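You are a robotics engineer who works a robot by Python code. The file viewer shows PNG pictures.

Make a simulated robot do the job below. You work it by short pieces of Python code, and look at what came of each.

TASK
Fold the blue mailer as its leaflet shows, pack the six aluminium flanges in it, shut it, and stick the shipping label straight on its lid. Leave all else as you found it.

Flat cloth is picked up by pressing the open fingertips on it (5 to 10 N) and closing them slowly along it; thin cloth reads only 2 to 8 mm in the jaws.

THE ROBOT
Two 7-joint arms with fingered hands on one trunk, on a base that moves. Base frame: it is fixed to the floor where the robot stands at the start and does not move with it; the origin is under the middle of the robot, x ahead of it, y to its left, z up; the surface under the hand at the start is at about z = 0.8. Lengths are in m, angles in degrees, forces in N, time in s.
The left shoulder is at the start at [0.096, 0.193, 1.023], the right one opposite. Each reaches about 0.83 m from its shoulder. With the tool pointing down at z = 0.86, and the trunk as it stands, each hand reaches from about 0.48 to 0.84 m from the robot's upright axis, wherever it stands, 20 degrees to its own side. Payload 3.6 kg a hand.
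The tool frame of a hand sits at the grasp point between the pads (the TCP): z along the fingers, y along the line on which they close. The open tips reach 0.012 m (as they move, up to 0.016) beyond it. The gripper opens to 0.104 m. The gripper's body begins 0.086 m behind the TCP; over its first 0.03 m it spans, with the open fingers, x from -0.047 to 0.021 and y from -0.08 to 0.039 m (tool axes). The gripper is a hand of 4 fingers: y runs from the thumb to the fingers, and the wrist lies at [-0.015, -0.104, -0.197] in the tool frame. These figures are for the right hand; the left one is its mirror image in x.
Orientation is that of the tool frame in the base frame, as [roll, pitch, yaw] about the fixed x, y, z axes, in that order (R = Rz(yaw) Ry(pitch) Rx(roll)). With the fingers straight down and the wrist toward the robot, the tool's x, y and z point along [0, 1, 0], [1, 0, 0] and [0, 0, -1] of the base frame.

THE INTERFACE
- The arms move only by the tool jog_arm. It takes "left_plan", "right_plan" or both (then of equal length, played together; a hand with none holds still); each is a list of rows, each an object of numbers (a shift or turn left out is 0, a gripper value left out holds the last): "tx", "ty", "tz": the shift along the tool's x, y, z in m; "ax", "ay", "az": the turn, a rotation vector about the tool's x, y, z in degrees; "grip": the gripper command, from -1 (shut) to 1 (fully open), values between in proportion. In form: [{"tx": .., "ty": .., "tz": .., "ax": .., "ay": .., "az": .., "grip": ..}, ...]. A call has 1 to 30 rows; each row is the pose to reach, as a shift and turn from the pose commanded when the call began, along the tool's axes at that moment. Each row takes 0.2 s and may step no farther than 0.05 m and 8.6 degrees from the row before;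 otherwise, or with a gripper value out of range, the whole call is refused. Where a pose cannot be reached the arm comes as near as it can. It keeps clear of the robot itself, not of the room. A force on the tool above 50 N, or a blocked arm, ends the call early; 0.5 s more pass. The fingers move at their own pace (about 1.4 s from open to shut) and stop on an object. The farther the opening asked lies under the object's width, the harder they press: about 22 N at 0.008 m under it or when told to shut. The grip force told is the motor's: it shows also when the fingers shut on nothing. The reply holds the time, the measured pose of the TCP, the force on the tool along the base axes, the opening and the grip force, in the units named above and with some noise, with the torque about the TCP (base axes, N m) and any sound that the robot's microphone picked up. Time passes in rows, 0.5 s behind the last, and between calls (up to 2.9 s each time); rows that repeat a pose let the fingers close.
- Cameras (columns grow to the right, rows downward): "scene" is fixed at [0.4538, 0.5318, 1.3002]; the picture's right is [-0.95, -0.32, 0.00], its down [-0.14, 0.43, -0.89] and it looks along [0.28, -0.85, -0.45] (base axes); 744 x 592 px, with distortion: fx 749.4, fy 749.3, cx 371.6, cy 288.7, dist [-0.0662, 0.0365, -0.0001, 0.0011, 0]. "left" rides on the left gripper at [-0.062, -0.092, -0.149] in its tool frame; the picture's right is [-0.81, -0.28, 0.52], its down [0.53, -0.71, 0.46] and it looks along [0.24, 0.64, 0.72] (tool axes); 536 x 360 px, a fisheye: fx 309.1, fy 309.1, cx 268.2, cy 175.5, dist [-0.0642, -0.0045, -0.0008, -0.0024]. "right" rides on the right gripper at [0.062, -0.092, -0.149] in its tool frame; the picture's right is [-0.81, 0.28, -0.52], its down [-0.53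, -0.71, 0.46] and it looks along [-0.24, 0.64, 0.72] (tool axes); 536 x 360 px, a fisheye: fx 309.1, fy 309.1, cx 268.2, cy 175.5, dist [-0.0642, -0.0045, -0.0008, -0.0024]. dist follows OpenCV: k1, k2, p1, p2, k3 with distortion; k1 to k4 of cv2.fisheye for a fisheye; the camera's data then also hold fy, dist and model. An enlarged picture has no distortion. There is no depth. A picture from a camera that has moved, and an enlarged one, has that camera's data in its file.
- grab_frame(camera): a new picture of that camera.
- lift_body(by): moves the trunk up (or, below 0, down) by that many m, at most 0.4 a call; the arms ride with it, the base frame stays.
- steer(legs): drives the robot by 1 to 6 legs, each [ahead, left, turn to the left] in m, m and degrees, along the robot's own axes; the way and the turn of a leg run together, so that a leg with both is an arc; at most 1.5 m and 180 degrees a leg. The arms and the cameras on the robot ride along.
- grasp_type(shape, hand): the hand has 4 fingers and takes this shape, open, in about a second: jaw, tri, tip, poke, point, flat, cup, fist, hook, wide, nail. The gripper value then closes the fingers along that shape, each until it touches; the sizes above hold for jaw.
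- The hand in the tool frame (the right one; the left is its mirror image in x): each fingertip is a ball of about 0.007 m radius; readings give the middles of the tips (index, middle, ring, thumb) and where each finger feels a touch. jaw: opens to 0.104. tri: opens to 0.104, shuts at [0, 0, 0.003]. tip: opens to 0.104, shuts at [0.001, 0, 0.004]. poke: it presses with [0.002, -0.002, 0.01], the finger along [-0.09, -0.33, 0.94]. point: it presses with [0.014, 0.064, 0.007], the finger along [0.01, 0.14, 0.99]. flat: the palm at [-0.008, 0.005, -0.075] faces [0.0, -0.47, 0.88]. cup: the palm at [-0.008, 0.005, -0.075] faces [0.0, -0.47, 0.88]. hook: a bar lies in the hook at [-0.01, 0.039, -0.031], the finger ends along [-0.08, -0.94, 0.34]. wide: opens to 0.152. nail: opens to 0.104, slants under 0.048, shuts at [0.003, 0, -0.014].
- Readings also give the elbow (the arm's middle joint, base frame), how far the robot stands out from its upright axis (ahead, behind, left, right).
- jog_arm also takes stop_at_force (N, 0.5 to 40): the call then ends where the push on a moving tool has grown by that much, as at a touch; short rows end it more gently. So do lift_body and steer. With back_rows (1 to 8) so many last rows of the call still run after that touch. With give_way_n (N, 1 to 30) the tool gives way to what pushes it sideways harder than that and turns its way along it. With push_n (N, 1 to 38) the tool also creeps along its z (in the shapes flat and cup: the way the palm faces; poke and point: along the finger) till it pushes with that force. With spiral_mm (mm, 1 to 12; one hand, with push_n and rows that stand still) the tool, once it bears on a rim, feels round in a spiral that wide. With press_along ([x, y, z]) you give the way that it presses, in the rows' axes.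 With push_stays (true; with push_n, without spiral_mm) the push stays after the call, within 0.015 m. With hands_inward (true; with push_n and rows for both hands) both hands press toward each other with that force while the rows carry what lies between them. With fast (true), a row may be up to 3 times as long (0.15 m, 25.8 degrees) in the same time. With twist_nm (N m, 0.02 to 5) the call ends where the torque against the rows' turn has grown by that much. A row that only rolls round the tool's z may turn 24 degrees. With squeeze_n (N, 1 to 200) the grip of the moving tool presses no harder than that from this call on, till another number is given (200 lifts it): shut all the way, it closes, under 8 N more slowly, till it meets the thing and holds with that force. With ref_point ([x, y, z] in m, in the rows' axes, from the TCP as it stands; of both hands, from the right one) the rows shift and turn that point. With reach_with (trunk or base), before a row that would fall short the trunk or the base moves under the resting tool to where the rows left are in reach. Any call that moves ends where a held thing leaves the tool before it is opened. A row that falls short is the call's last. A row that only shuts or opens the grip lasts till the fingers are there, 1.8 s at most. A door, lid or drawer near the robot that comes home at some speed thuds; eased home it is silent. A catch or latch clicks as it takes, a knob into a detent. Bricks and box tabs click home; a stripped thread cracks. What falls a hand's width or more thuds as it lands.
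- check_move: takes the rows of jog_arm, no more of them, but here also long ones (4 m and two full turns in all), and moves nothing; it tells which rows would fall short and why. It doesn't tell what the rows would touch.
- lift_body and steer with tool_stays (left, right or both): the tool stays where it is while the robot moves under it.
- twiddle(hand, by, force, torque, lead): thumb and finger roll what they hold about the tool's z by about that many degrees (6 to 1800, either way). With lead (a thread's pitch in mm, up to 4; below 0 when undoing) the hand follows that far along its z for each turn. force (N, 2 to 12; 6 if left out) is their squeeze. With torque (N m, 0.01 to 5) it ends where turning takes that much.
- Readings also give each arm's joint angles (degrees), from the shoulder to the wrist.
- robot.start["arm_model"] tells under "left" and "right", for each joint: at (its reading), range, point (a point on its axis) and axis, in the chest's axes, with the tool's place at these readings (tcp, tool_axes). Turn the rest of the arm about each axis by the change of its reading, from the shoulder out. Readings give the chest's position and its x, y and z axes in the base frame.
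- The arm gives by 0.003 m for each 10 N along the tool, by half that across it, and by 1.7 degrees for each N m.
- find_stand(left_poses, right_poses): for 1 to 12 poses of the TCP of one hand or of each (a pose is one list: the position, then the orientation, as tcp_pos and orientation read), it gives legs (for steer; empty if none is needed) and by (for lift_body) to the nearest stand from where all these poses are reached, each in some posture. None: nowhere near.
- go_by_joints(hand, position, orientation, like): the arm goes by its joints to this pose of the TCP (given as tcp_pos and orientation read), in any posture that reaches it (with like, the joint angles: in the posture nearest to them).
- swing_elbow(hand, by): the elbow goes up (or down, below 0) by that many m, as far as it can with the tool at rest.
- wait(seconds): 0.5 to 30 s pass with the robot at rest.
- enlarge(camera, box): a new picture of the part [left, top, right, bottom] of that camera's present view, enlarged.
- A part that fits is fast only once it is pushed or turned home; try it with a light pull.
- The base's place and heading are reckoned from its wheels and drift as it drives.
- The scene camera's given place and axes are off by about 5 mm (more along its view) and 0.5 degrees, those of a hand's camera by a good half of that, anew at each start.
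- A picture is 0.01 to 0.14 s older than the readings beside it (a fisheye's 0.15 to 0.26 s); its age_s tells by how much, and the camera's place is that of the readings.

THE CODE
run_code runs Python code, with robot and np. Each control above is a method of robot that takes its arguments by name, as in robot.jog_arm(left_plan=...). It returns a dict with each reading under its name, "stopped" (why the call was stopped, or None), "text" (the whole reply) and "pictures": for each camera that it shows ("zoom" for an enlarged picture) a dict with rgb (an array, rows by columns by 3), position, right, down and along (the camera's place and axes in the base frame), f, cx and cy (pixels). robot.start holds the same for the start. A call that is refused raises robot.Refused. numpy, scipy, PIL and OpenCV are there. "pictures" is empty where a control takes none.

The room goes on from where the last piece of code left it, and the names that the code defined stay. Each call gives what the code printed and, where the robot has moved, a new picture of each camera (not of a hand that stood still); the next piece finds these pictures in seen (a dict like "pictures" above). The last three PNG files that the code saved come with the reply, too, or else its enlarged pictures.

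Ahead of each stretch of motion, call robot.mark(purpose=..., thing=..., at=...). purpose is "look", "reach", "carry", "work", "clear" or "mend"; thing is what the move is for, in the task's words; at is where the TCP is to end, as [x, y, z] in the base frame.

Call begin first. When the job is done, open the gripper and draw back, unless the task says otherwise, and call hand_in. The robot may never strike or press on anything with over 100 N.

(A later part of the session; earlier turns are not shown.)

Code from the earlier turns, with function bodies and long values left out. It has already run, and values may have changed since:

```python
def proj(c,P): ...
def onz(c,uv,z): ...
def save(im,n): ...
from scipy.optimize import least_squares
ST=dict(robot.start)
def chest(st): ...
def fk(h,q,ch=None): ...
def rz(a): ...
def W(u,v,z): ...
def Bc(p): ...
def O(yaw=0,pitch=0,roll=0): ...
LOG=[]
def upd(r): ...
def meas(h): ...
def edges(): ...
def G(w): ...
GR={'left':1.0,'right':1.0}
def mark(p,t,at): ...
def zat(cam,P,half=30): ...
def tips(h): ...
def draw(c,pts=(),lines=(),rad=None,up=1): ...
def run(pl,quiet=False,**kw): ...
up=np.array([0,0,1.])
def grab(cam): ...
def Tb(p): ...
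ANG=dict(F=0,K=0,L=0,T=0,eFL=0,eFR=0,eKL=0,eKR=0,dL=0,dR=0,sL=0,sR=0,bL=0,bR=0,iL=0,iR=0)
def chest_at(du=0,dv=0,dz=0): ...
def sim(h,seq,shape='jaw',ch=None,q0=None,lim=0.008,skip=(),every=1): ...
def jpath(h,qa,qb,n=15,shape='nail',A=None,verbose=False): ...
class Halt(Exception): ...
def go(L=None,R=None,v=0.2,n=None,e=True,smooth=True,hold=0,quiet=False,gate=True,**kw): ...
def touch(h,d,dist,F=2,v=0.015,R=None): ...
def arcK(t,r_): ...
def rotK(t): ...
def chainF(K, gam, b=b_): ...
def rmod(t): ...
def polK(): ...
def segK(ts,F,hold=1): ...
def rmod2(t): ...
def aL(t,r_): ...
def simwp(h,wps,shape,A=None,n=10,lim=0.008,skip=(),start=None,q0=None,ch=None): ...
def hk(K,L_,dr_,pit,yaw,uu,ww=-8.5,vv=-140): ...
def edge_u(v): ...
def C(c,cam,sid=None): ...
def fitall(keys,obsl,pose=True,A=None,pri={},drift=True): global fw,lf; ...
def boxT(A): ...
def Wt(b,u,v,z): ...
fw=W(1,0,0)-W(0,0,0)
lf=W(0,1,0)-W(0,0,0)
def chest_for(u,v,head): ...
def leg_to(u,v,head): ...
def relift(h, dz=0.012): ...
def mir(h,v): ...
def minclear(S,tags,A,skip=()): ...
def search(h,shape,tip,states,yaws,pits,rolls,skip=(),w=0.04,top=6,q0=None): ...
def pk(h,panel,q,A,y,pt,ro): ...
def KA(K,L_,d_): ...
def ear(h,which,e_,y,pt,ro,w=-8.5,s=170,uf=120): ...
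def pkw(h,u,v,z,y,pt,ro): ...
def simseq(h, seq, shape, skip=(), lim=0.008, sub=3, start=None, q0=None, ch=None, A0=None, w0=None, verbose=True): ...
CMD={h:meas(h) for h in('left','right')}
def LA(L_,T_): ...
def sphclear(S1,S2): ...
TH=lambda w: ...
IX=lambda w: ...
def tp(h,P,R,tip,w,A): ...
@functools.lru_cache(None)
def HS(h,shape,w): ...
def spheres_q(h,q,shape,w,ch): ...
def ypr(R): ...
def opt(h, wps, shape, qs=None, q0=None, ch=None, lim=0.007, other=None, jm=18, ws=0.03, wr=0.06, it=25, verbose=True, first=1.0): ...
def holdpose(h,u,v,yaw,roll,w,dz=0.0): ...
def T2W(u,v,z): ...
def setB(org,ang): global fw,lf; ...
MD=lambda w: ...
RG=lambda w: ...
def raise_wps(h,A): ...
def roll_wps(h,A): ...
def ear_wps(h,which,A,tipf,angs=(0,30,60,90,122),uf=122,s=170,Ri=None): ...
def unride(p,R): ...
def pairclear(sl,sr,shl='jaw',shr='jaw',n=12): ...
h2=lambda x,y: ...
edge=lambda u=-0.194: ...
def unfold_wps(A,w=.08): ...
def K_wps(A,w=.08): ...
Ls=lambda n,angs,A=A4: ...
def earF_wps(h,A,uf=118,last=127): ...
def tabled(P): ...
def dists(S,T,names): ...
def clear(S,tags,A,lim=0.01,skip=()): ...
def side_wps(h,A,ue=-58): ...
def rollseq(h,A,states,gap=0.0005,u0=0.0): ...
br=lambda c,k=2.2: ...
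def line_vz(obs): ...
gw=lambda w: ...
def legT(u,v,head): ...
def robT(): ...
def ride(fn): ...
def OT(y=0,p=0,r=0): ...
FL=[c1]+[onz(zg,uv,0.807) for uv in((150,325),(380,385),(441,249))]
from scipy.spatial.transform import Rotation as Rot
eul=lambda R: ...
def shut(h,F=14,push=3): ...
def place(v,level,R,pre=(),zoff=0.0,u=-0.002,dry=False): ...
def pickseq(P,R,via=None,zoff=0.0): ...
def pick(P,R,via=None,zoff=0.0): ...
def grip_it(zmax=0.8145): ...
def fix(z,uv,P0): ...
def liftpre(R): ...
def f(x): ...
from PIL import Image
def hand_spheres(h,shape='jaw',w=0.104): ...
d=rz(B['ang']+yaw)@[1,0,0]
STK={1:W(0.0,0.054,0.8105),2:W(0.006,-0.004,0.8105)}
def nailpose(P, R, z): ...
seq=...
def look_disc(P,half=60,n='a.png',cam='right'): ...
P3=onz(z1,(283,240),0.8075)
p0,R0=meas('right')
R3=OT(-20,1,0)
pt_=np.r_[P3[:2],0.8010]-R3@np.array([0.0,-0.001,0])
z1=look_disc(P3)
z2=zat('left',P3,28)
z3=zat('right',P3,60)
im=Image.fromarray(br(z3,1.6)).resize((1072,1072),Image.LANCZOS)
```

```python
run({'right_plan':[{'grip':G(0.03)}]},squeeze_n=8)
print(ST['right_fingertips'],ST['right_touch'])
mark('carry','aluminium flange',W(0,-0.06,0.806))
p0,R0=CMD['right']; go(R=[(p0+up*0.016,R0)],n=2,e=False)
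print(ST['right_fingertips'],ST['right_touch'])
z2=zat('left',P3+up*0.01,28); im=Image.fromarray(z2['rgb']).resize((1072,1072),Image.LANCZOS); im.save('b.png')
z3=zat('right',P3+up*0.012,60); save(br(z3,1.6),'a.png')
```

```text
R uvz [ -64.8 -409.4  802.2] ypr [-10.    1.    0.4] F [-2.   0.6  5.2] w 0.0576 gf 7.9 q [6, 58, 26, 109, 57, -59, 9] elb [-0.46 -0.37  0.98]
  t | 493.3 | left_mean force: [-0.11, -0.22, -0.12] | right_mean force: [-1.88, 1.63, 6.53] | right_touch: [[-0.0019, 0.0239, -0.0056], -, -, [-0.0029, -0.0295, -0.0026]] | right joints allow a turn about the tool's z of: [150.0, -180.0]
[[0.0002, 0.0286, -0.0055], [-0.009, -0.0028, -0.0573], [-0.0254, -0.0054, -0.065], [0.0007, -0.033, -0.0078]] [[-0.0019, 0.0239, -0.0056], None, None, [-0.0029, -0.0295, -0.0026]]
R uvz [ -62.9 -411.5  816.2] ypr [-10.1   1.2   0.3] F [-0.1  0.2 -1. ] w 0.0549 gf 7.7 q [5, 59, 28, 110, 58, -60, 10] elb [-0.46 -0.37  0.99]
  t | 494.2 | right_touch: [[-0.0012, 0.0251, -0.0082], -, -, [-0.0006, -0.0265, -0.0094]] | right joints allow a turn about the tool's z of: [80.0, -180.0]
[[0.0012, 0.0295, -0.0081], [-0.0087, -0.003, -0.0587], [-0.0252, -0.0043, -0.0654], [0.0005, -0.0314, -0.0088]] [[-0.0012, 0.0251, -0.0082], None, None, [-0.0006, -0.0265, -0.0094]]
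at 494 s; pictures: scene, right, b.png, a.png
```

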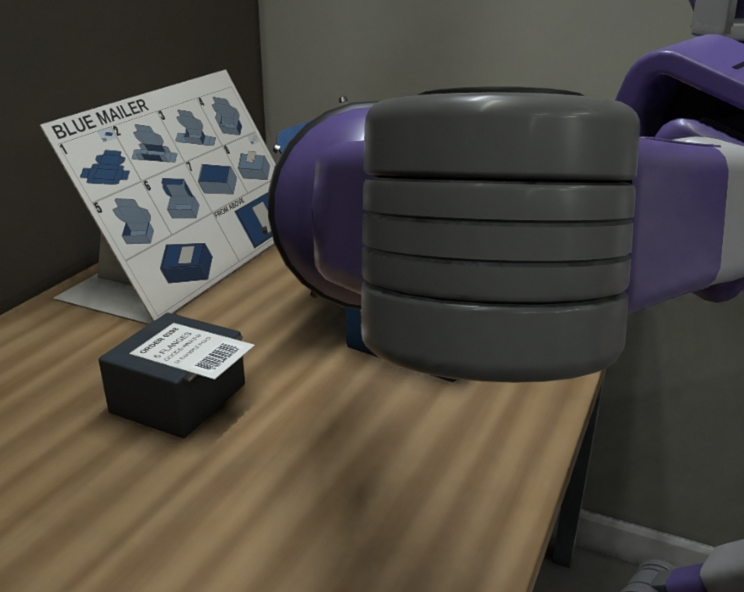

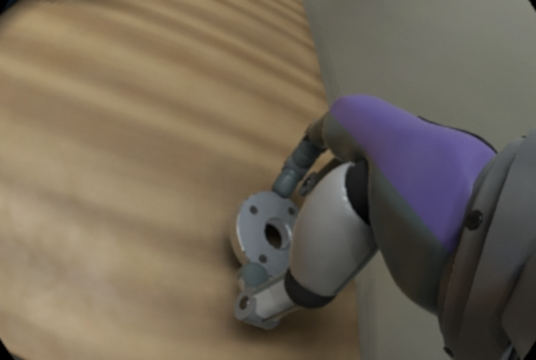

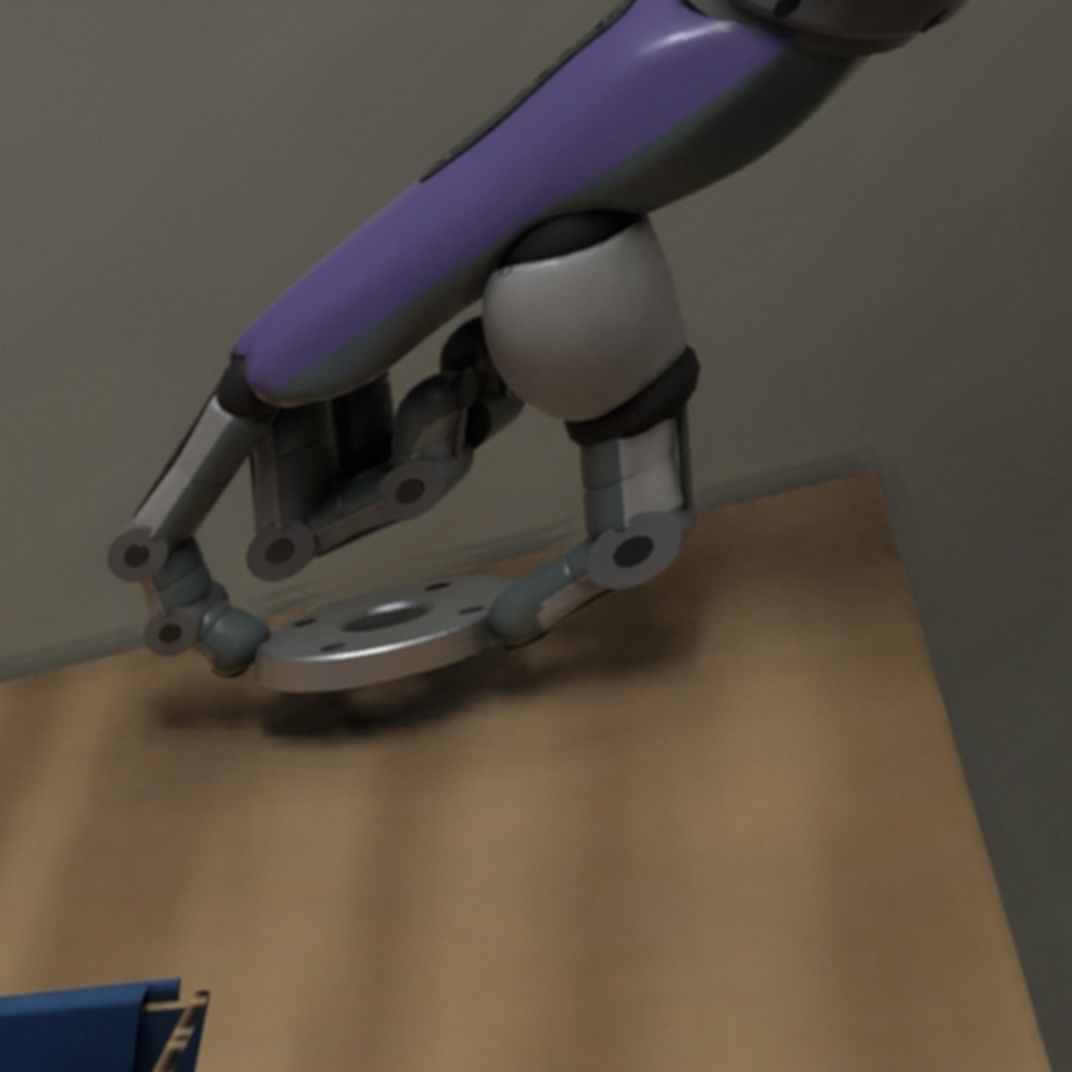

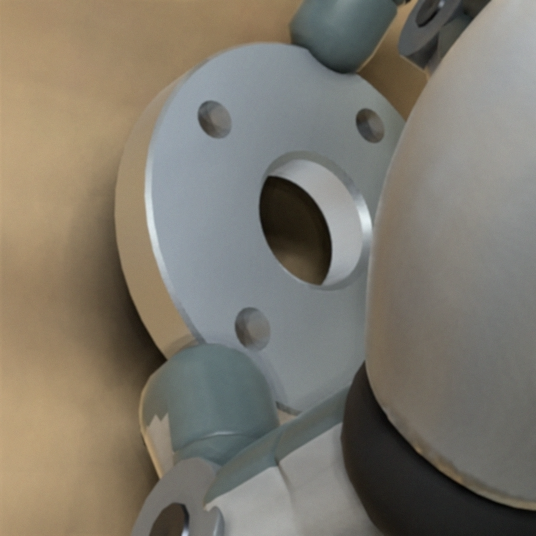

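```python
z4=zat('right',P3+up*0.012,60); 
def fitdisc(zc,holes,bore,x0=None):
    # top face centre and tilt from 3 bolt holes (in order round the circle) and the bore's middle
    def f(x):
        R=Rot.from_rotvec([x[3],x[4],0]).as_matrix()@rz(np.degrees(x[5])); pts=[x[:3]+R@np.array([x[6]*np.cos(k*np.pi/2),x[6]*np.sin(k*np.pi/2),0]) for k in range(len(holes))]+[x[:3]]
        return np.r_[(proj(zc,np.array(pts))-np.array(holes+[bore])).ravel(),(x[6]-RB)*2e4]
    best=None
    for a0 in np.arange(0,6.28,1.57):
        s=least_squares(f,np.r_[onz(zc,bore,meas('right')[0][2]+0.008),0,0,a0,RB])
        if best is None or s.cost<best.cost: best=s
    x=best.x; p,R=meas('right'); n=Rot.from_rotvec([x[3],x[4],0]).apply([0,0,1.])
    print('centre tool',((x[:3]-p)@R*1000).round(1),'z',x[2].round(4),'normal tool',(n@R).round(3),'cost',round(best.cost,1)); return x
hp=[onz(z1,u,0.8085) for u in[(346,141),(183,146),(229,352)]]; RB=np.linalg.norm(hp[0]-hp[2])/2; print(RB)
x=fitdisc(z3,[(370,125),(214,119),(253,328)],(316,219))
save(br(z4,1.6),'a.png'); print(np.abs(z4['rgb'].astype(int)-z3['rgb']).mean())
```

```text
0.019952465125186947
centre tool [-3.5  2.  -7.3] z 0.8235 normal tool [-0.062  0.021 -0.998] cost 0.2
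3.1469784937254026
at 494 s; pictures: a.png
```

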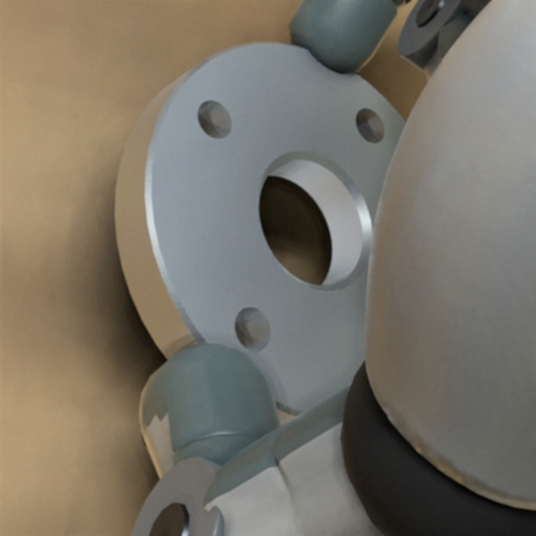

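```python
p0,R0=CMD['right']; R1=O(5,1,0)
seq=[(W(-0.05,-0.30,0.819),O(-3,1,0),0.055,ANG),(W(-0.035,-0.195,0.825),R1,0.055,ANG)]
q,wst,em=simseq('right',seq,'naild',lim=0.02,w0=0.055,skip=('floor','table'))
assert em<0.001 and all(x[0]>=6 for x in wst.values())
go(R=[x[:2] for x in seq],v=0.16)
print(ST['right_fingertips'],ST['right_touch'])
p,R=meas('right'); z3=zat('right',p+R@[0,0,-0.003],60); save(br(z3,1.6),'a.png')
```

```text
right ikerr 0.0000 [31, 53, -8, 133, 39, -76, 28] {}
R uvz [ -34.2 -194.3  826.7] ypr [5.5 1.2 0.6] F [ 0.5 -0.4 -0.9] w 0.0543 gf 8.5 q [32, 55, -9, 132, 41, -74, 29] elb [-0.38 -0.36  0.95]
  t | 496.3 | right_touch: [[-0.0009, 0.0248, -0.0091], -, -, [-0.0014, -0.027, -0.009]] | right joints allow a turn about the tool's z of: [50.0, -220.0]
[[0.0009, 0.0302, -0.0087], [-0.0083, -0.0013, -0.0589], [-0.0252, -0.0043, -0.0654], [0.0002, -0.0318, -0.0106]] [[-0.0009, 0.0248, -0.0091], None, None, [-0.0014, -0.027, -0.009]]
at 496 s; pictures: scene, right, a.png
```

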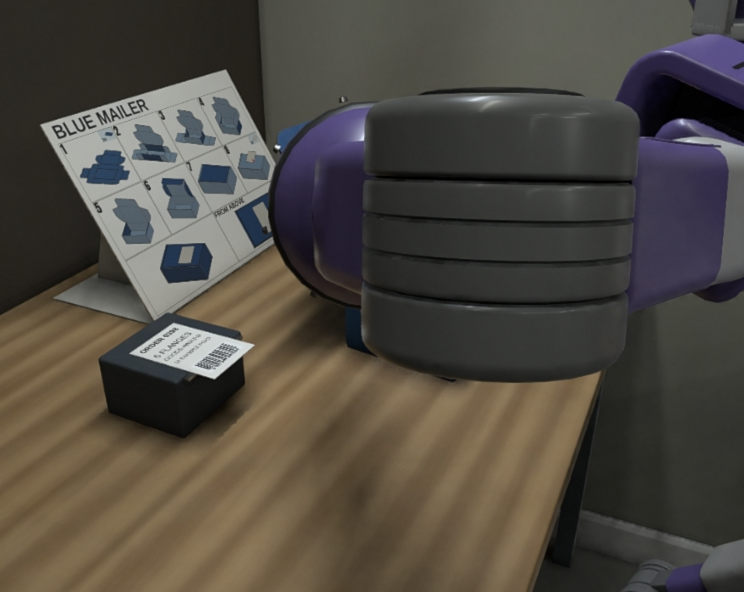

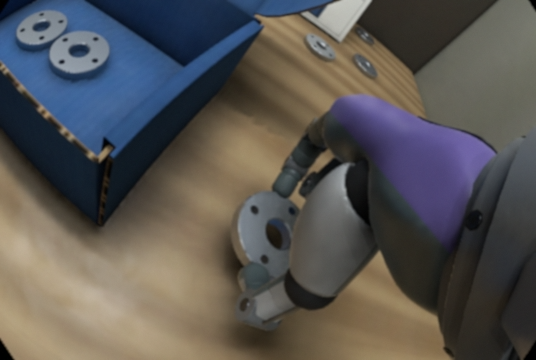

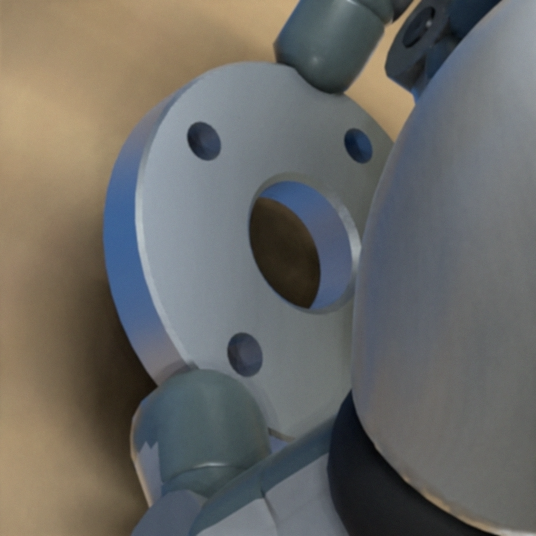

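```python
def placeN(P,level,R,pre=(),dry=False,zo=0.0):
    zt=0.8035+0.008*level+zo; pc=np.r_[P[:2],zt]-R@np.array([-0.002,0,0]); b=Bc(pc)
    seq=[(p,R_,0.055,ANG) for p,R_ in pre]+[(W(-0.024,-0.165,0.893),R,0.055,ANG),(W(b[0]-0.006,b[1]-0.008,0.895),R,0.055,ANG),(pc+up*0.045,R,0.055,ANG),(pc+up*0.006,R,0.055,ANG)]
    q,wst,em=simseq('right',seq,'naild',lim=0.012,skip=('floor','table'),w0=0.055); assert em<0.001 and all(x[0]>=4 for x in wst.values())
    if dry: return
    mark('carry','aluminium flange',pc)
    go(R=[x[:2] for x in seq],v=0.2)
    touch('right',-up,0.012,F=1.5,v=0.02)
    run({'right_plan':[{'grip':G(0.063)}]})
R1=O(14,1,0); p0,R0=CMD['right']
STK[3]=W(0.002,-0.062,0.8105)
placeN(STK[3],0,R1,pre=[(p0+up*0.04+lf*0.006,O(9,1,0))])
print(ST['right_fingertips'],ST['right_touch'])
z1=look_disc(STK[3],80)
```

```text
right ikerr 0.0000 [53, 37, -36, 128, 27, -84, 32] {'index/K': (10, 5.0), 'index/L': (11, 4.3)}
R uvz [ -32.9 -188.5  857.8] ypr [8.9 1.2 0.4] F [-0.7 -1.   0.8] w 0.046 gf 8.3 q [37, 57, -9, 134, 47, -77, 28] elb [-0.37 -0.37  0.96]
  t | 497.3 | right joints allow a turn about the tool's z of: [50.0, -220.0] | stopped in row 3 (right hand): the held thing left the tool; the commanded pose is now the measured one
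Traceback (most recent call last):
  File "code200", line 13, in <module>
    placeN(STK[3],0,R1,pre=[(p0+up*0.04+lf*0.006,O(9,1,0))])
    ~~~~~~^^^^^^^^^^^^^^^^^^^^^^^^^^^^^^^^^^^^^^^^^^^^^^^^^^
  File "code200", line 8, in placeN
    go(R=[x[:2] for x in seq],v=0.2)
    ~~^^^^^^^^^^^^^^^^^^^^^^^^^^^^^^
  File "code46", line 10, in go
    if r['stopped'] and 'stop_at_force' not in kw: raise Halt(r['stopped'])
                                                   ^^^^^^^^^^^^^^^^^^^^^^^^
Halt: stopped in row 3 (right hand): the held thing left the tool; the commanded pose is now the measured one
at 498 s; pictures: scene, right
```

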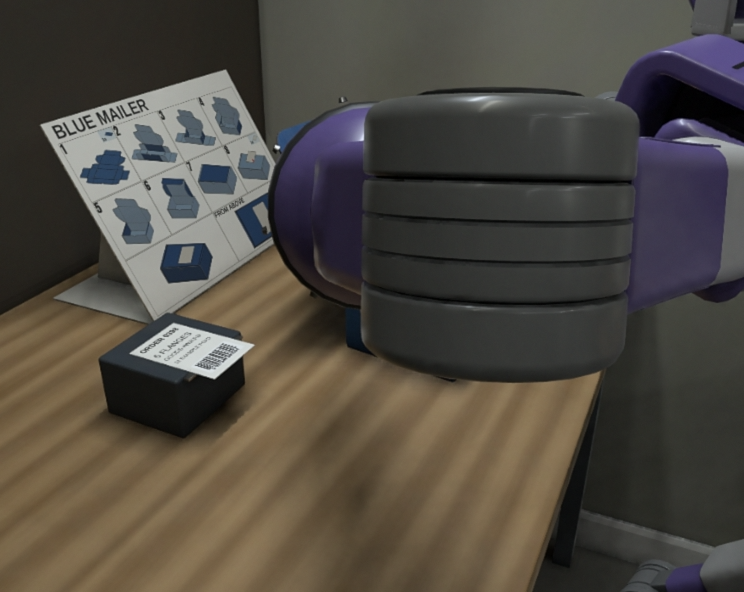

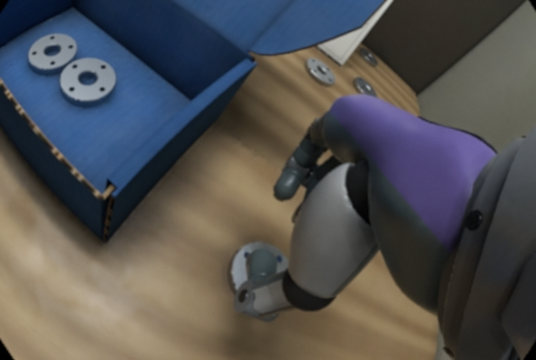

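```python
for r in LOG:
    if r['t']>440 and r.get('right_shape') in('tri','nail'):
        p=np.array(r['right_tcp_pos']); R=Rot.from_euler('xyz',r['right_orientation'],degrees=True).as_matrix(); ft=np.array(r['right_fingertips']); tc=r.get('right_touch')
        s=f"{r['t']} {r['right_shape']} z {p[2]:.4f} pitch {ypr(R)[1]:.1f} w {r['right_grip_width']} gf {r['right_finger_force']} Fz {r['right_contact_force'][2]} ballz {((ft@R.T+p)[[0,1,3],2]*1000-800).round(1)} bally {(ft[[0,1,3],1]*1000).round(1)}"
        if tc: s+=' rel '+str([None if t is None else ((np.array(t)-f)*1000)[1:].round(1).tolist() for t,f in zip(tc,ft)])
        print(s)
c=grab('right'); P3=onz(c,(258,268),0.8085); print(Bc(P3)); z1=look_disc(P3,50)
```

```text
452.8 tri z 0.9086 pitch 8.0 w 0.0971 gf 0.1 Fz -0.3 ballz [113.5 112.1  97.7] bally [ 57.6  58.1 -59.6]
455.1 tri z 0.8195 pitch 0.9 w 0.0728 gf 0.1 Fz 0.0 ballz [16.4 15.8 15.6] bally [ 43.1  42.1 -42.6]
456.4 tri z 0.8116 pitch 0.8 w 0.0733 gf 0.1 Fz 1.0 ballz [8.4 7.8 8. ] bally [ 43.1  42.1 -43.8] rel [None, None, None, [-6.9, 8.3]]
458.1 tri z 0.8118 pitch 0.8 w 0.0443 gf 12.2 Fz 1.5 ballz [7.9 8.6 8.7] bally [ 26.2  28.9 -33.1] rel [[-3.6, -0.1], [-4.8, 0.4], None, [4.5, 2.0]]
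459.4 tri z 0.8504 pitch 0.8 w 0.044 gf 10.1 Fz -0.7 ballz [46.5 47.2 47. ] bally [ 26.2  28.9 -33.5] rel [[-5.3, 0.4], [-4.4, 1.3], None, [5.4, 0.9]]
462.6 tri z 0.8206 pitch 0.9 w 0.0431 gf 8.6 Fz -0.3 ballz [16.7 17.5 17.2] bally [ 26.2  27.5 -33.5] rel [[-5.2, 0.1], [-3.8, 2.5], None, [5.0, 2.4]]
463.6 tri z 0.8152 pitch 0.9 w 0.0441 gf 10.6 Fz 0.6 ballz [11.3 12.  11.7] bally [ 26.2  28.5 -32.1] rel [[-5.1, -0.2], [-4.5, 1.4], None, [4.5, 0.5]]
465.1 tri z 0.8149 pitch 0.9 w 0.0641 gf 0.0 Fz -0.5 ballz [12.  11.1 11.3] bally [ 38.   38.7 -40.4]
469.0 tri z 0.8230 pitch 0.7 w 0.0726 gf 0.0 Fz -0.1 ballz [19.8 20.  19.3] bally [ 43.   43.5 -44.1]
469.6 tri z 0.8188 pitch 0.8 w 0.0726 gf 0.3 Fz 0.1 ballz [15.7 15.9 15. ] bally [ 43.   43.5 -44.1]
470.9 tri z 0.8112 pitch 0.8 w 0.0727 gf 0.1 Fz -0.2 ballz [8.1 7.9 7.4] bally [ 43.   43.5 -44.1]
472.4 tri z 0.8112 pitch 0.6 w 0.0452 gf 14.1 Fz 2.8 ballz [8.  7.4 8.1] bally [ 27.1  27.7 -33.9] rel [[-3.9, -0.1], [-3.6, -0.2], None, [3.4, 2.6]]
474.7 tri z 0.9197 pitch 0.8 w 0.0328 gf 0.1 Fz 0.3 ballz [115.6 115.6 116.6] bally [ 25.8  24.9 -25.7]
476.7 tri z 0.8443 pitch -0.2 w 0.0338 gf 0.0 Fz 0.3 ballz [41.2 38.4 41.7] bally [ 25.8  24.9 -25.7]
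478.2 tri z 0.8444 pitch -0.2 w 0.0019 gf 13.7 Fz 0.0 ballz [40.6 38.7 41.7] bally [  7.6   7.7 -12.4] rel [[-4.5, -1.2], [-4.5, 0.5], None, [5.3, 0.6]]
481.3 tri z 0.8517 pitch 19.8 w 0.0012 gf 14.1 Fz -0.1 ballz [49.7 51.4 45. ] bally [  5.4   8.6 -11.2] rel [[-3.5, -0.7], [-5.8, 0.8], None, [5.3, 0.6]]
482.5 tri z 0.8461 pitch 19.8 w 0.0009 gf 13.9 Fz 0.4 ballz [44.  45.8 39.4] bally [  6.    8.6 -11.2] rel [[-3.9, -0.2], [-6.0, 0.7], None, [5.3, -0.4]]
487.1 tri z 0.8427 pitch 19.8 w 0.1031 gf 0.0 Fz -0.1 ballz [57.2 58.9 21.3] bally [ 55.1  58.3 -58.2]
488.0 nail z 0.8428 pitch 19.8 w 0.1006 gf 0.1 Fz 0.2 ballz [59.1 81.3 21.4] bally [ 55.5  -3.4 -58.2]
491.5 nail z 0.8068 pitch -0.2 w 0.0635 gf 0.0 Fz -0.1 ballz [ 8.8 53.6 10.5] bally [ 38.6  -4.1 -40.6]
492.6 nail z 0.8040 pitch 0.9 w 0.0607 gf 11.4 Fz 7.8 ballz [ 7.8 56.1  9.7] bally [ 28.1  -4.1 -33.5] rel [[-4.1, -1.4], None, None, [3.5, 6.6]]
493.3 nail z 0.8022 pitch 1.0 w 0.0576 gf 7.9 Fz 5.2 ballz [ 8.2 59.4  9.4] bally [ 28.6  -2.8 -33. ] rel [[-4.7, -0.1], None, None, [3.5, 5.2]]
494.2 nail z 0.8162 pitch 1.2 w 0.0549 gf 7.7 Fz -1.0 ballz [24.9 74.8 24.3] bally [ 29.5  -3.  -31.4] rel [[-4.4, -0.1], None, None, [4.9, -0.6]]
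496.3 nail z 0.8267 pitch 1.2 w 0.0543 gf 8.5 Fz -0.9 ballz [36.  85.5 36.6] bally [ 30.2  -1.3 -31.8] rel [[-5.4, -0.4], None, None, [4.8, 1.6]]
497.3 nail z 0.8578 pitch 1.2 w 0.046 gf 8.3 Fz 0.8 ballz [ 70.6 106.   71. ] bally [ 28.   -4.8 -27.9]
[-0.0252 -0.2112  0.8085]
at 498 s; pictures: a.png
```

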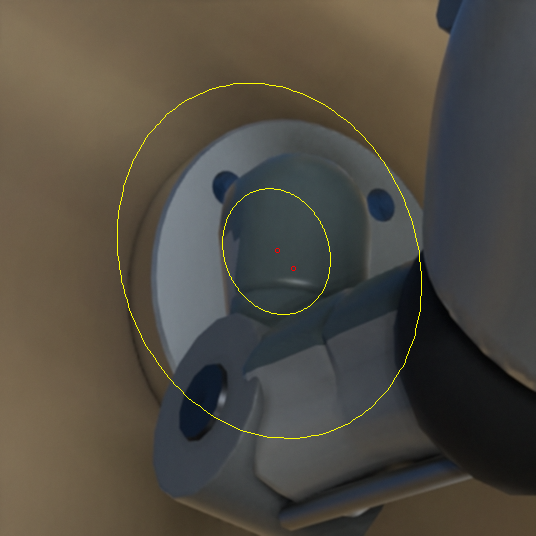

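```python
p,R=meas('right'); z2=zat('left',p+R@[0,0,-0.015],22); im=Image.fromarray(br(z2,1.5)).resize((1072,1072),Image.LANCZOS); im.save('b.png')
c=grab('right'); save(draw(c,[],[],up=2),'a.png')
```

```text
at 498 s; pictures: b.png, a.png
```

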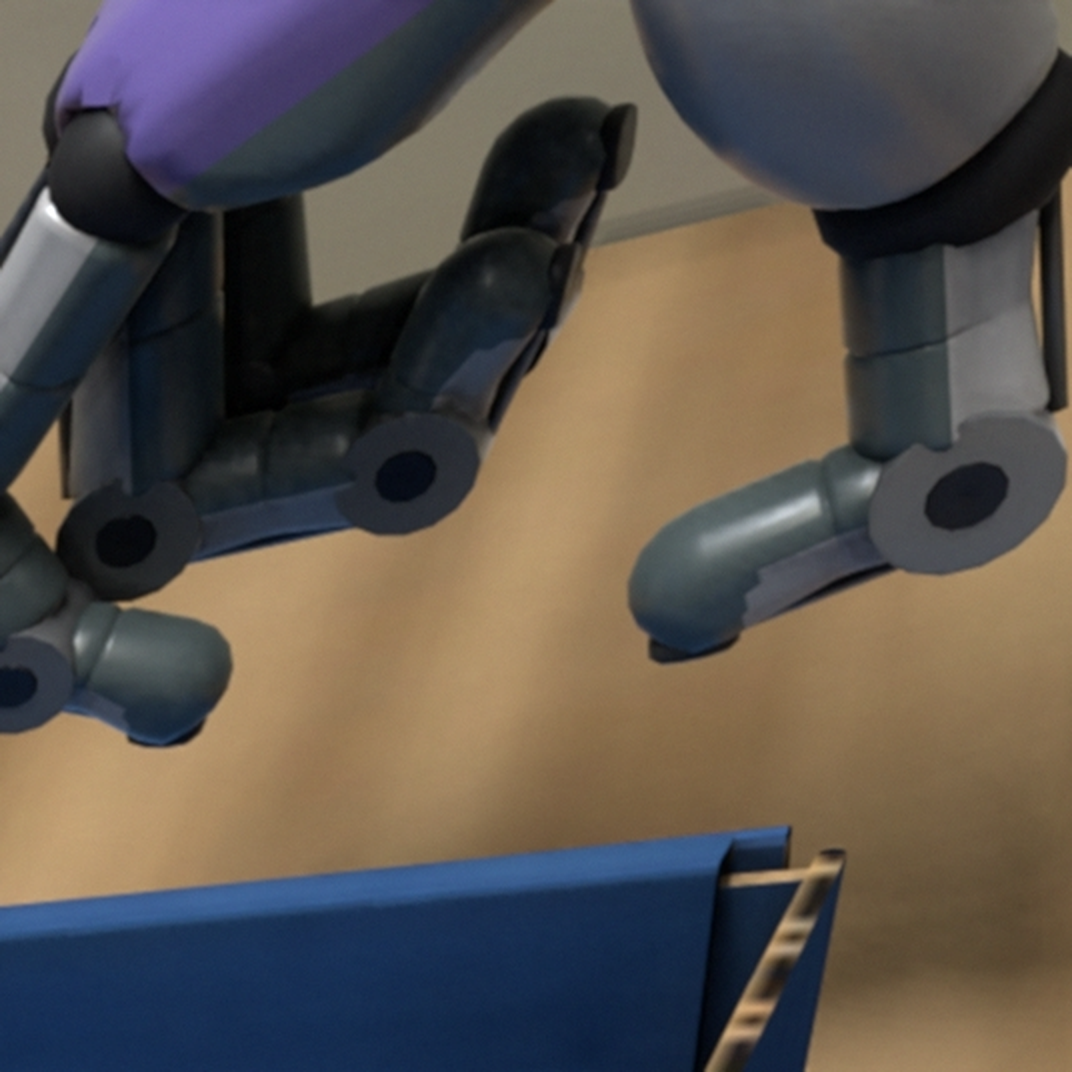

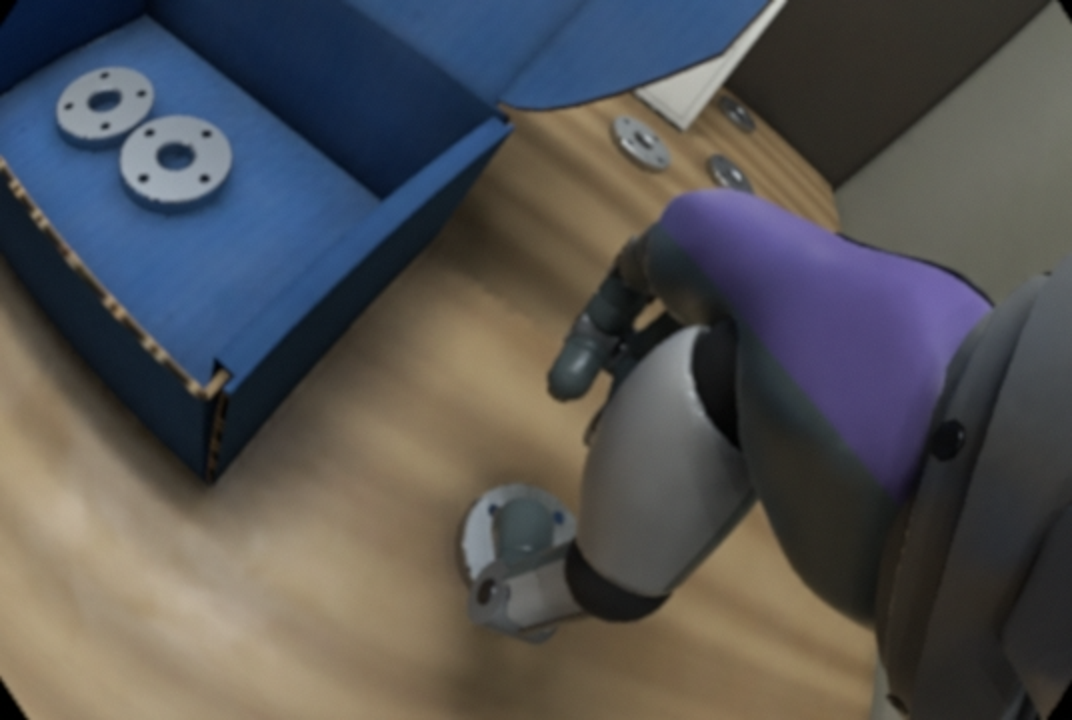

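```python
h1,h2_=onz(z1,(226,187),0.8085),onz(z1,(381,204),0.8085); m=(h1+h2_)/2; t_=(h2_-h1)/np.linalg.norm(h2_-h1); n_=np.cross(up,t_); n_*=-np.sign(n_@fw)
P3=m+n_*np.linalg.norm(h2_-h1)/2; print(Bc(P3),np.linalg.norm(h2_-h1))
R3=O(12,1,0)
mark('mend','aluminium flange',np.r_[P3[:2],0.812])
upd(robot.grasp_type(shape='tri',hand='right')); GR['right']=1.0
pc=np.r_[P3[:2],0.8195]+R3@[0,0.002,0]
go(R=[(pc+up*0.02,R3,G(0.075)),(pc,R3,G(0.064))],n=4,squeeze_n=200)
z1=look_disc(P3); print(ST['right_fingertips'])
```

```text
[-0.0268 -0.2188  0.8085] 0.028542107354784255
R uvz [ -24.8 -219.8  818.7] ypr [11.6  1.2 -0. ] F [ 0.  -0.1 -0.9] w 0.0622 gf 0.1 q [30, 58, -7, 126, 49, -66, 18] elb [-0.39 -0.37  0.96]
  t | 500.5 | right joints allow a turn about the tool's z of: [60.0, -200.0]
[[0.0082, 0.04, 0.0034], [-0.009, 0.0415, 0.0042], [-0.0246, -0.0073, -0.0555], [-0.0007, -0.0344, 0.003]]
at 500 s; pictures: scene, right, a.png
```

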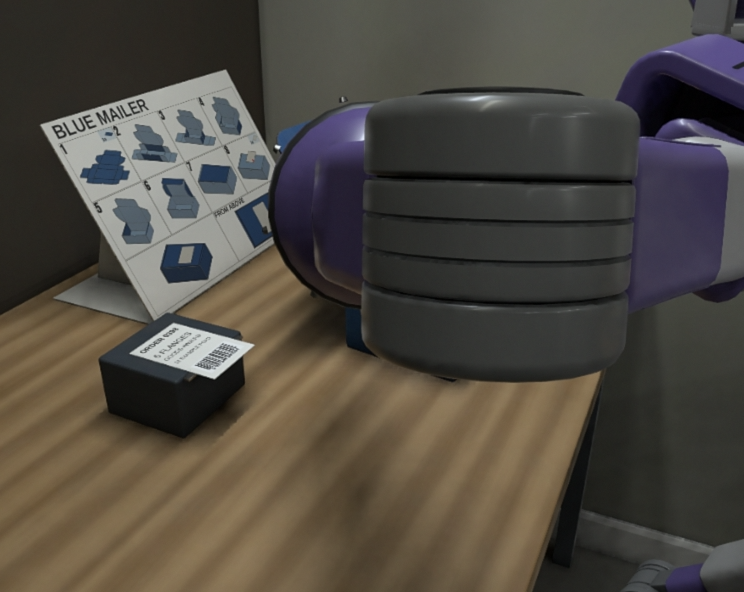

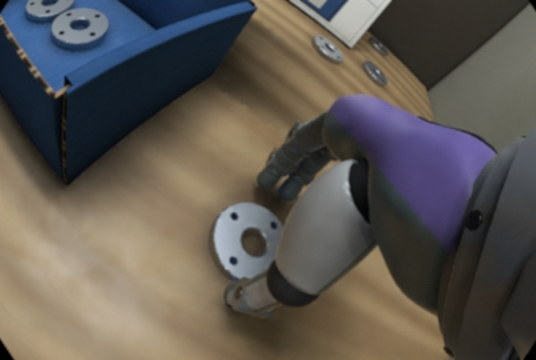

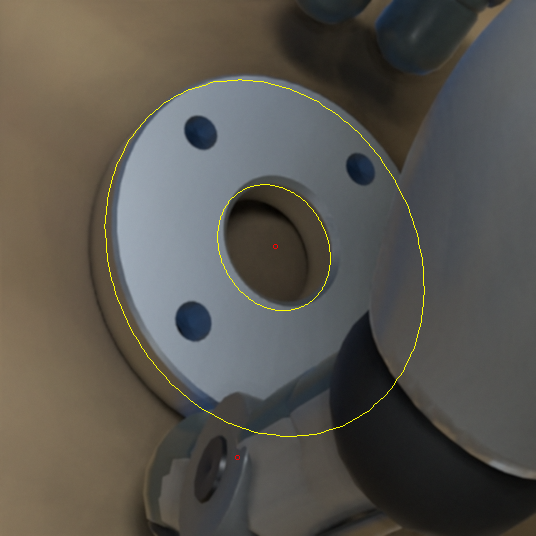

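```python
def rd():
    r=robot.grab_frame(camera='right'); 
    for k,v in r.items():
        if k not in('pictures','text') and k in ST: ST[k]=v
    return r
def gripinfo():
    p,R=meas('right'); ft=np.array(ST['right_fingertips']); tc=LOG[-1].get('right_touch')
    print('ballz',((ft@R.T+p)[[0,1,3],2]*1000-800).round(1),'bally',(ft[[0,1,3],1]*1000).round(1),'rel',None if not tc else [None if t is None else ((np.array(t)-f)*1000)[1:].round(1).tolist() for t,f in zip(tc,ft)])
r=rd(); print(list(r.keys())[:8],ST['right_fingertips'])
P3=onz(z1,(283,241),0.8085); p0,R0=meas('right'); print('disc in tool',((P3-p0)@R0*1000).round(1))
ft=np.array(ST['right_fingertips']); ym=(ft[:2,1].mean()+ft[3,1])/2
pc=P3-R3@[0,ym+0.001,0]; pc[2]=0.817
go(R=[(pc,R3)],n=1,e=False,quiet=True)
touch('right',-up,0.012,F=3,v=0.02); gripinfo()
run({'right_plan':[{'grip':G(0.036)}]},squeeze_n=6,push_n=5); gripinfo()
z2=zat('left',P3,22); z1=look_disc(P3)
```

```text
['stopped', 'text', 'taken', 'pictures'] [[0.0082, 0.04, 0.0034], [-0.009, 0.0415, 0.0042], [-0.0246, -0.0073, -0.0555], [-0.0007, -0.0344, 0.003]]
disc in tool [ 0.5 -0.6 10.2]
R uvz [ -30.6 -220.7  811.3] ypr [11.6  1.1  0.1] F [-0.1 -0.9 -1.3] w 0.0642 gf 0.1 q [28, 58, -6, 126, 48, -65, 18] elb [-0.4  -0.37  0.97]
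  t | 502.3 | right_touch: [-, -, -, [0.0043, -0.0448, 0.0111]] | right joints allow a turn about the tool's z of: [70.0, -200.0] | stopped in row 3 (right hand): the force on the tool changed by as much as was asked; the commanded pose now lies on the row's line, as far along as the tool got
ballz [7.6 7.7 7.8] bally [ 39.2  39.6 -39.5] rel [None, None, None, [-5.3, 8.4]]
R uvz [ -30.4 -220.4  811.4] ypr [11.6  1.2 -0. ] F [-0.9 -0.2  4.4] w 0.0471 gf 6.4 q [28, 58, -6, 126, 48, -65, 18] elb [-0.4  -0.37  0.96]
  t | 503.8 | right_touch: [[0.0078, 0.0246, 0.0052], [-0.007, 0.0253, 0.0051], -, [0.0021, -0.0299, 0.0059]] | right joints allow a turn about the tool's z of: [70.0, -200.0]
ballz [8.2 8.4 6.8] bally [ 30.5  30.2 -31.8] rel [[-5.9, 1.4], [-4.9, 1.5], None, [1.9, 2.0]]
at 504 s; pictures: scene, right, a.png
```

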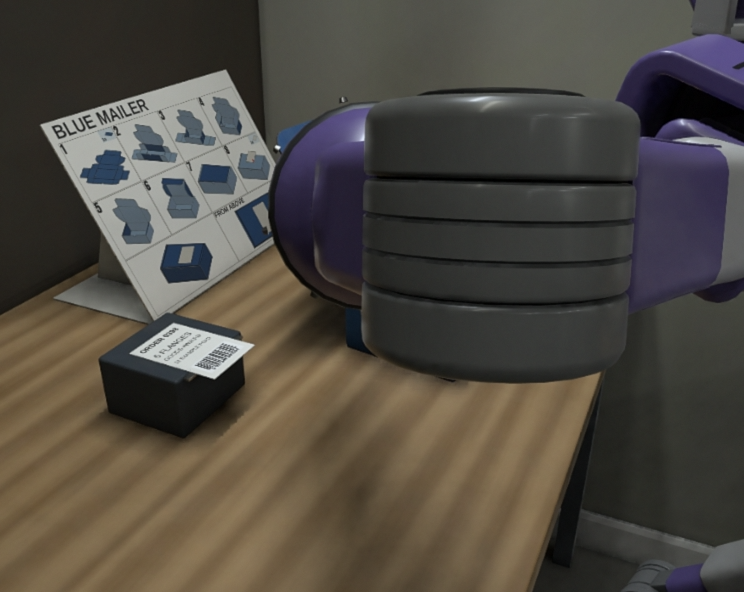

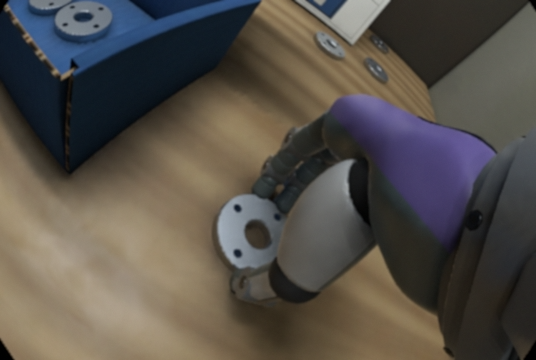

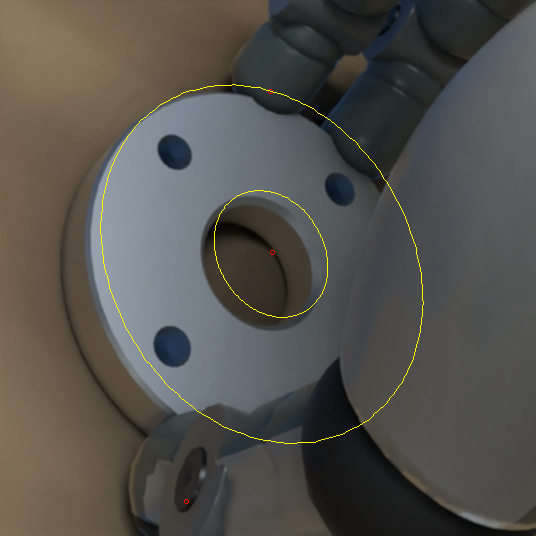

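```python
mark('carry','aluminium flange',W(0.002,-0.062,0.815))
p0,R0=CMD['right']; go(R=[(p0+up*0.008,R0),(p0+up*0.02+lf*0.02,R0)],n=3,e=False,squeeze_n=3); gripinfo()
p,R=meas('right'); z3=zat('right',p+R@[0,0,0.003],60); save(br(z3,1.5),'a.png')
```

```text
R uvz [ -29.9 -199.7  830.3] ypr [11.7  1.  -0.1] F [-0.5  0.1 -0.6] w 0.047 gf 3.2 q [33, 57, -8, 130, 47, -70, 22] elb [-0.38 -0.37  0.96]
  t | 504.9 | right_touch: [[0.0078, 0.0248, 0.0052], [-0.0071, 0.0251, 0.0063], -, [0.001, -0.0263, 0.0037]] | right joints allow a turn about the tool's z of: [60.0, -210.0]
ballz [26.7 27.2 25.8] bally [ 30.5  30.2 -31.8] rel [[-5.7, 1.1], [-5.1, 2.7], None, [5.5, -0.2]]
at 505 s; pictures: scene, right, a.png
```

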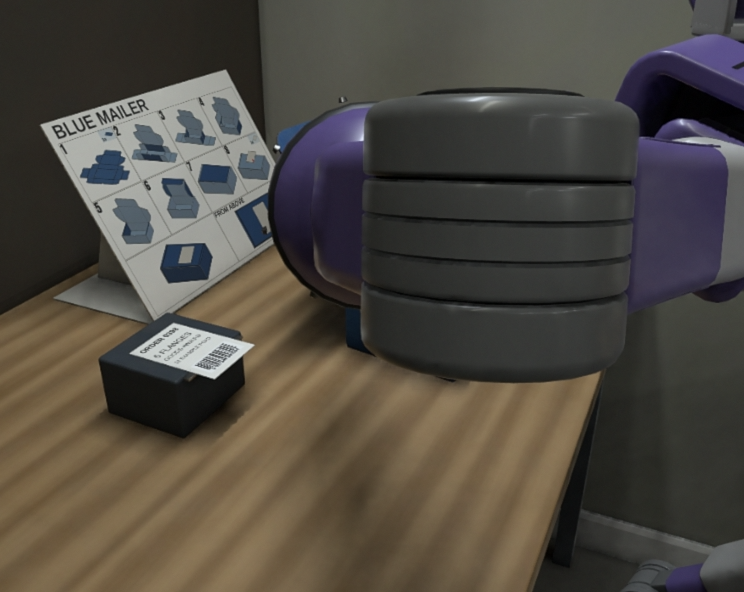

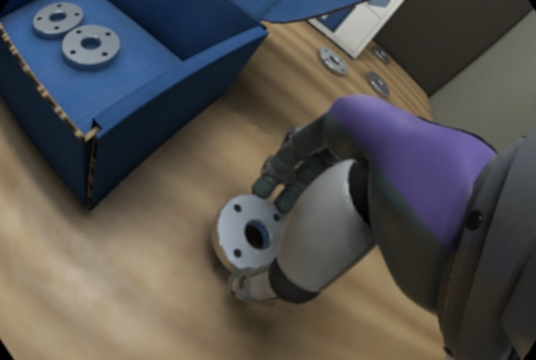

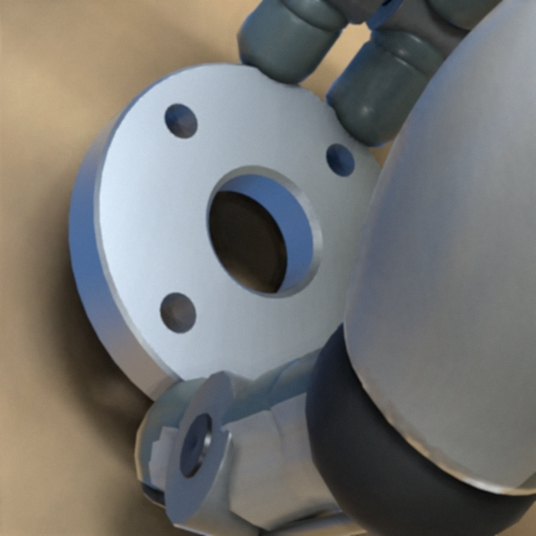

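```python
def placeT(P,level,R,pre=(),dry=False,zo=0.0,v=0.2,over=(-0.024,-0.16)):
    zt=0.8146+0.008*level+zo; pc=np.r_[P[:2],0]-R@np.array([0,-0.001,0.007]); pc[2]=zt; b=Bc(pc)
    seq=[(p,R_,0.047,ANG) for p,R_ in pre]+[(W(*over,0.901+zo),R,0.047,ANG),(W(b[0]-0.006,b[1]-0.006,0.903+zo),R,0.047,ANG),(pc+up*0.04,R,0.047,ANG),(pc+up*0.005,R,0.047,ANG)]
    q,wst,em=simseq('right',seq,'trid',lim=0.012,skip=('floor','table'),w0=0.047); assert em<0.001 and all(x[0]>=4 for x in wst.values())
    if dry: return
    mark('carry','aluminium flange',pc)
    go(R=[x[:2] for x in seq],v=v); gripinfo()
    p,R_=meas('right'); global zc; zc=zat('right',p+R_@[0,0,0.003],60)
    touch('right',-up,0.011,F=1.5,v=0.02)
    run({'right_plan':[{'grip':G(0.062)}]})
p0,R0=CMD['right']
placeT(STK[3],0,O(14,1,0),pre=[(p0+up*0.04+lf*0.012,R0)],v=0.18)
save(br(zc,1.5),'b.png'); z1=look_disc(STK[3],80)
```

```text
right ikerr 0.0000 [55, 38, -37, 129, 29, -85, 33] {}
R uvz [  3.1 -61.5 820.9] ypr [14.   0.8  0.3] F [1.5 0.1 6.6] w 0.0407 gf 2.8 q [55, 38, -37, 128, 30, -84, 33] elb [-0.28 -0.3   0.9 ]
  t | 507.2 | right_touch: [[0.0085, 0.0265, 0.0088], [-0.0058, 0.0246, 0.0102], -, [0.001, -0.0243, 0.0078]] | right joints allow a turn about the tool's z of: [40.0, -220.0]
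ballz [17.2 17.5 17.1] bally [ 27.2  27.6 -27.2] rel [[-0.7, 4.7], [-3.0, 6.5], None, [2.9, 4.4]]
R uvz [  5.2 -60.5 821.7] ypr [14.1  1.   0.3] F [ 0.8 -0.2  3.7] w 0.0387 gf 3.0 q [55, 38, -36, 128, 30, -84, 33] elb [-0.28 -0.3   0.9 ]
  t | 508.1 | right_touch: [[0.0083, 0.0253, 0.0099], [-0.0055, 0.0254, 0.0127], -, [-0.0005, -0.0257, 0.009]] | right joints allow a turn about the tool's z of: [40.0, -220.0] | stopped in row 2 (right hand): the force on the tool changed by as much as was asked; the commanded pose now lies on the row's line, as far along as the tool got
R uvz [  5.1 -60.7 821.9] ypr [14.1  1.   0.2] F [-1.4 -0.2 -0.4] w 0.0616 gf 0.0 q [55, 38, -36, 128, 30, -85, 33] elb [-0.28 -0.3   0.9 ]
  t | 509.9 | left_mean force: [-0.04, -0.08, 0.01] | right_mean force: [0.17, -0.18, 0.77] | right joints allow a turn about the tool's z of: [40.0, -220.0]
at 510 s; pictures: scene, right, b.png, a.png
```

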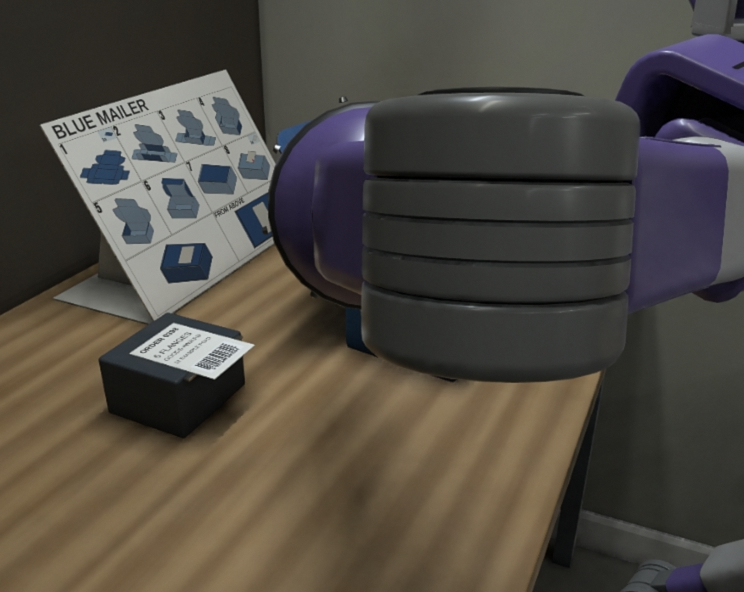

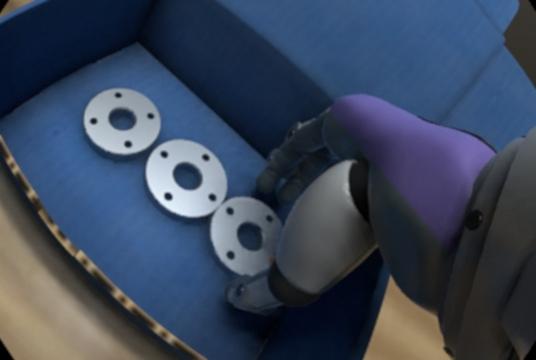

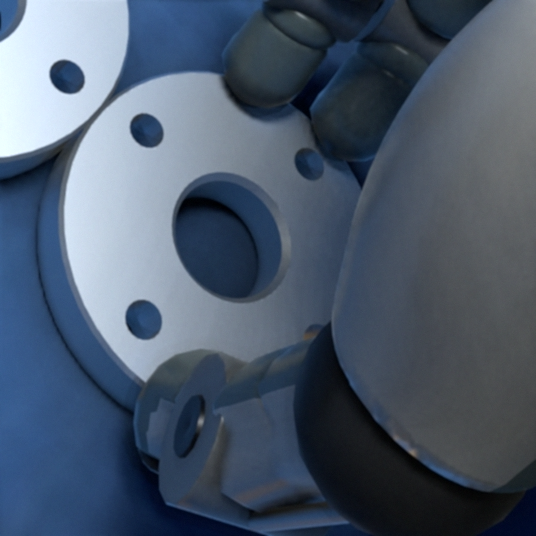

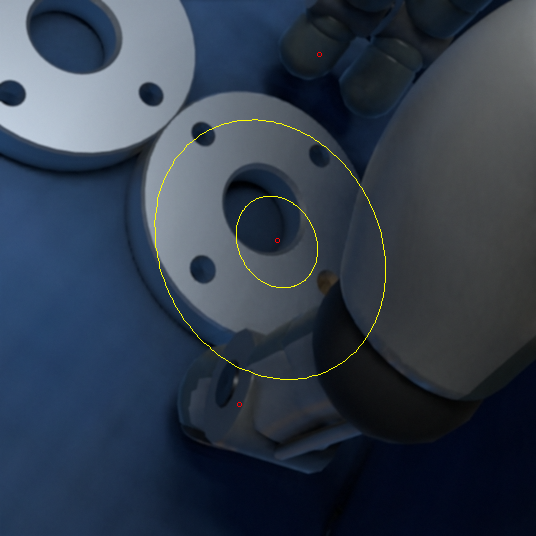

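```python
STK[3]=onz(z1,(262,208),0.8115); print(Bc(STK[3]))
last=None
for r in LOG:
    x,y,hd=r['robot x, y, heading']; cp,cR=chest(r); rel=rz(-hd)@(cp-[x,y,0]); Rr=rz(-hd)@cR
    k=round(rel[2],2)
    if k!=last:
        sh=fk('right',r['right_joint angles'],(rel,Rr))[2][1]
        print(r['t'],rel.round(3),'tilt',np.degrees(np.arctan2(Rr[0,2],Rr[2,2])).round(1),'sh',sh.round(3),r['trunk travel left (down, up)'],r['stands out']); last=k
print(robT()); c=grab('right'); 
for P in FL[1:]: print(Tb(P))
```

```text
[ 0.0046 -0.0552  0.8115]
2.3 [0.079 0.001 1.034] tilt 36.8 sh [ 0.094 -0.192  1.022] [-0.25, 0.286] [0.618, 0.292, 0.354, 0.545]
5.9 [0.06  0.003 1.136] tilt 31.1 sh [ 0.077 -0.19   1.126] [-0.36, 0.176] [0.618, 0.271, 0.376, 0.561]
98.9 [ 0.061 -0.001  1.134] tilt 31.1 sh [ 0.078 -0.194  1.124] [-0.361, 0.175] [0.579, 0.272, 0.342, 0.563]
104.1 [ 0.061 -0.002  1.138] tilt 30.9 sh [ 0.077 -0.194  1.128] [-0.361, 0.175] [0.593, 0.271, 0.342, 0.558]
(array([-0.393,  0.13 ]), np.float64(-15.6))
[ 0.2998 -0.2537  0.807 ]
[ 0.3619 -0.3483  0.807 ]
[ 0.533  -0.3623  0.807 ]
at 510 s; pictures: none, as the robot has not moved
```

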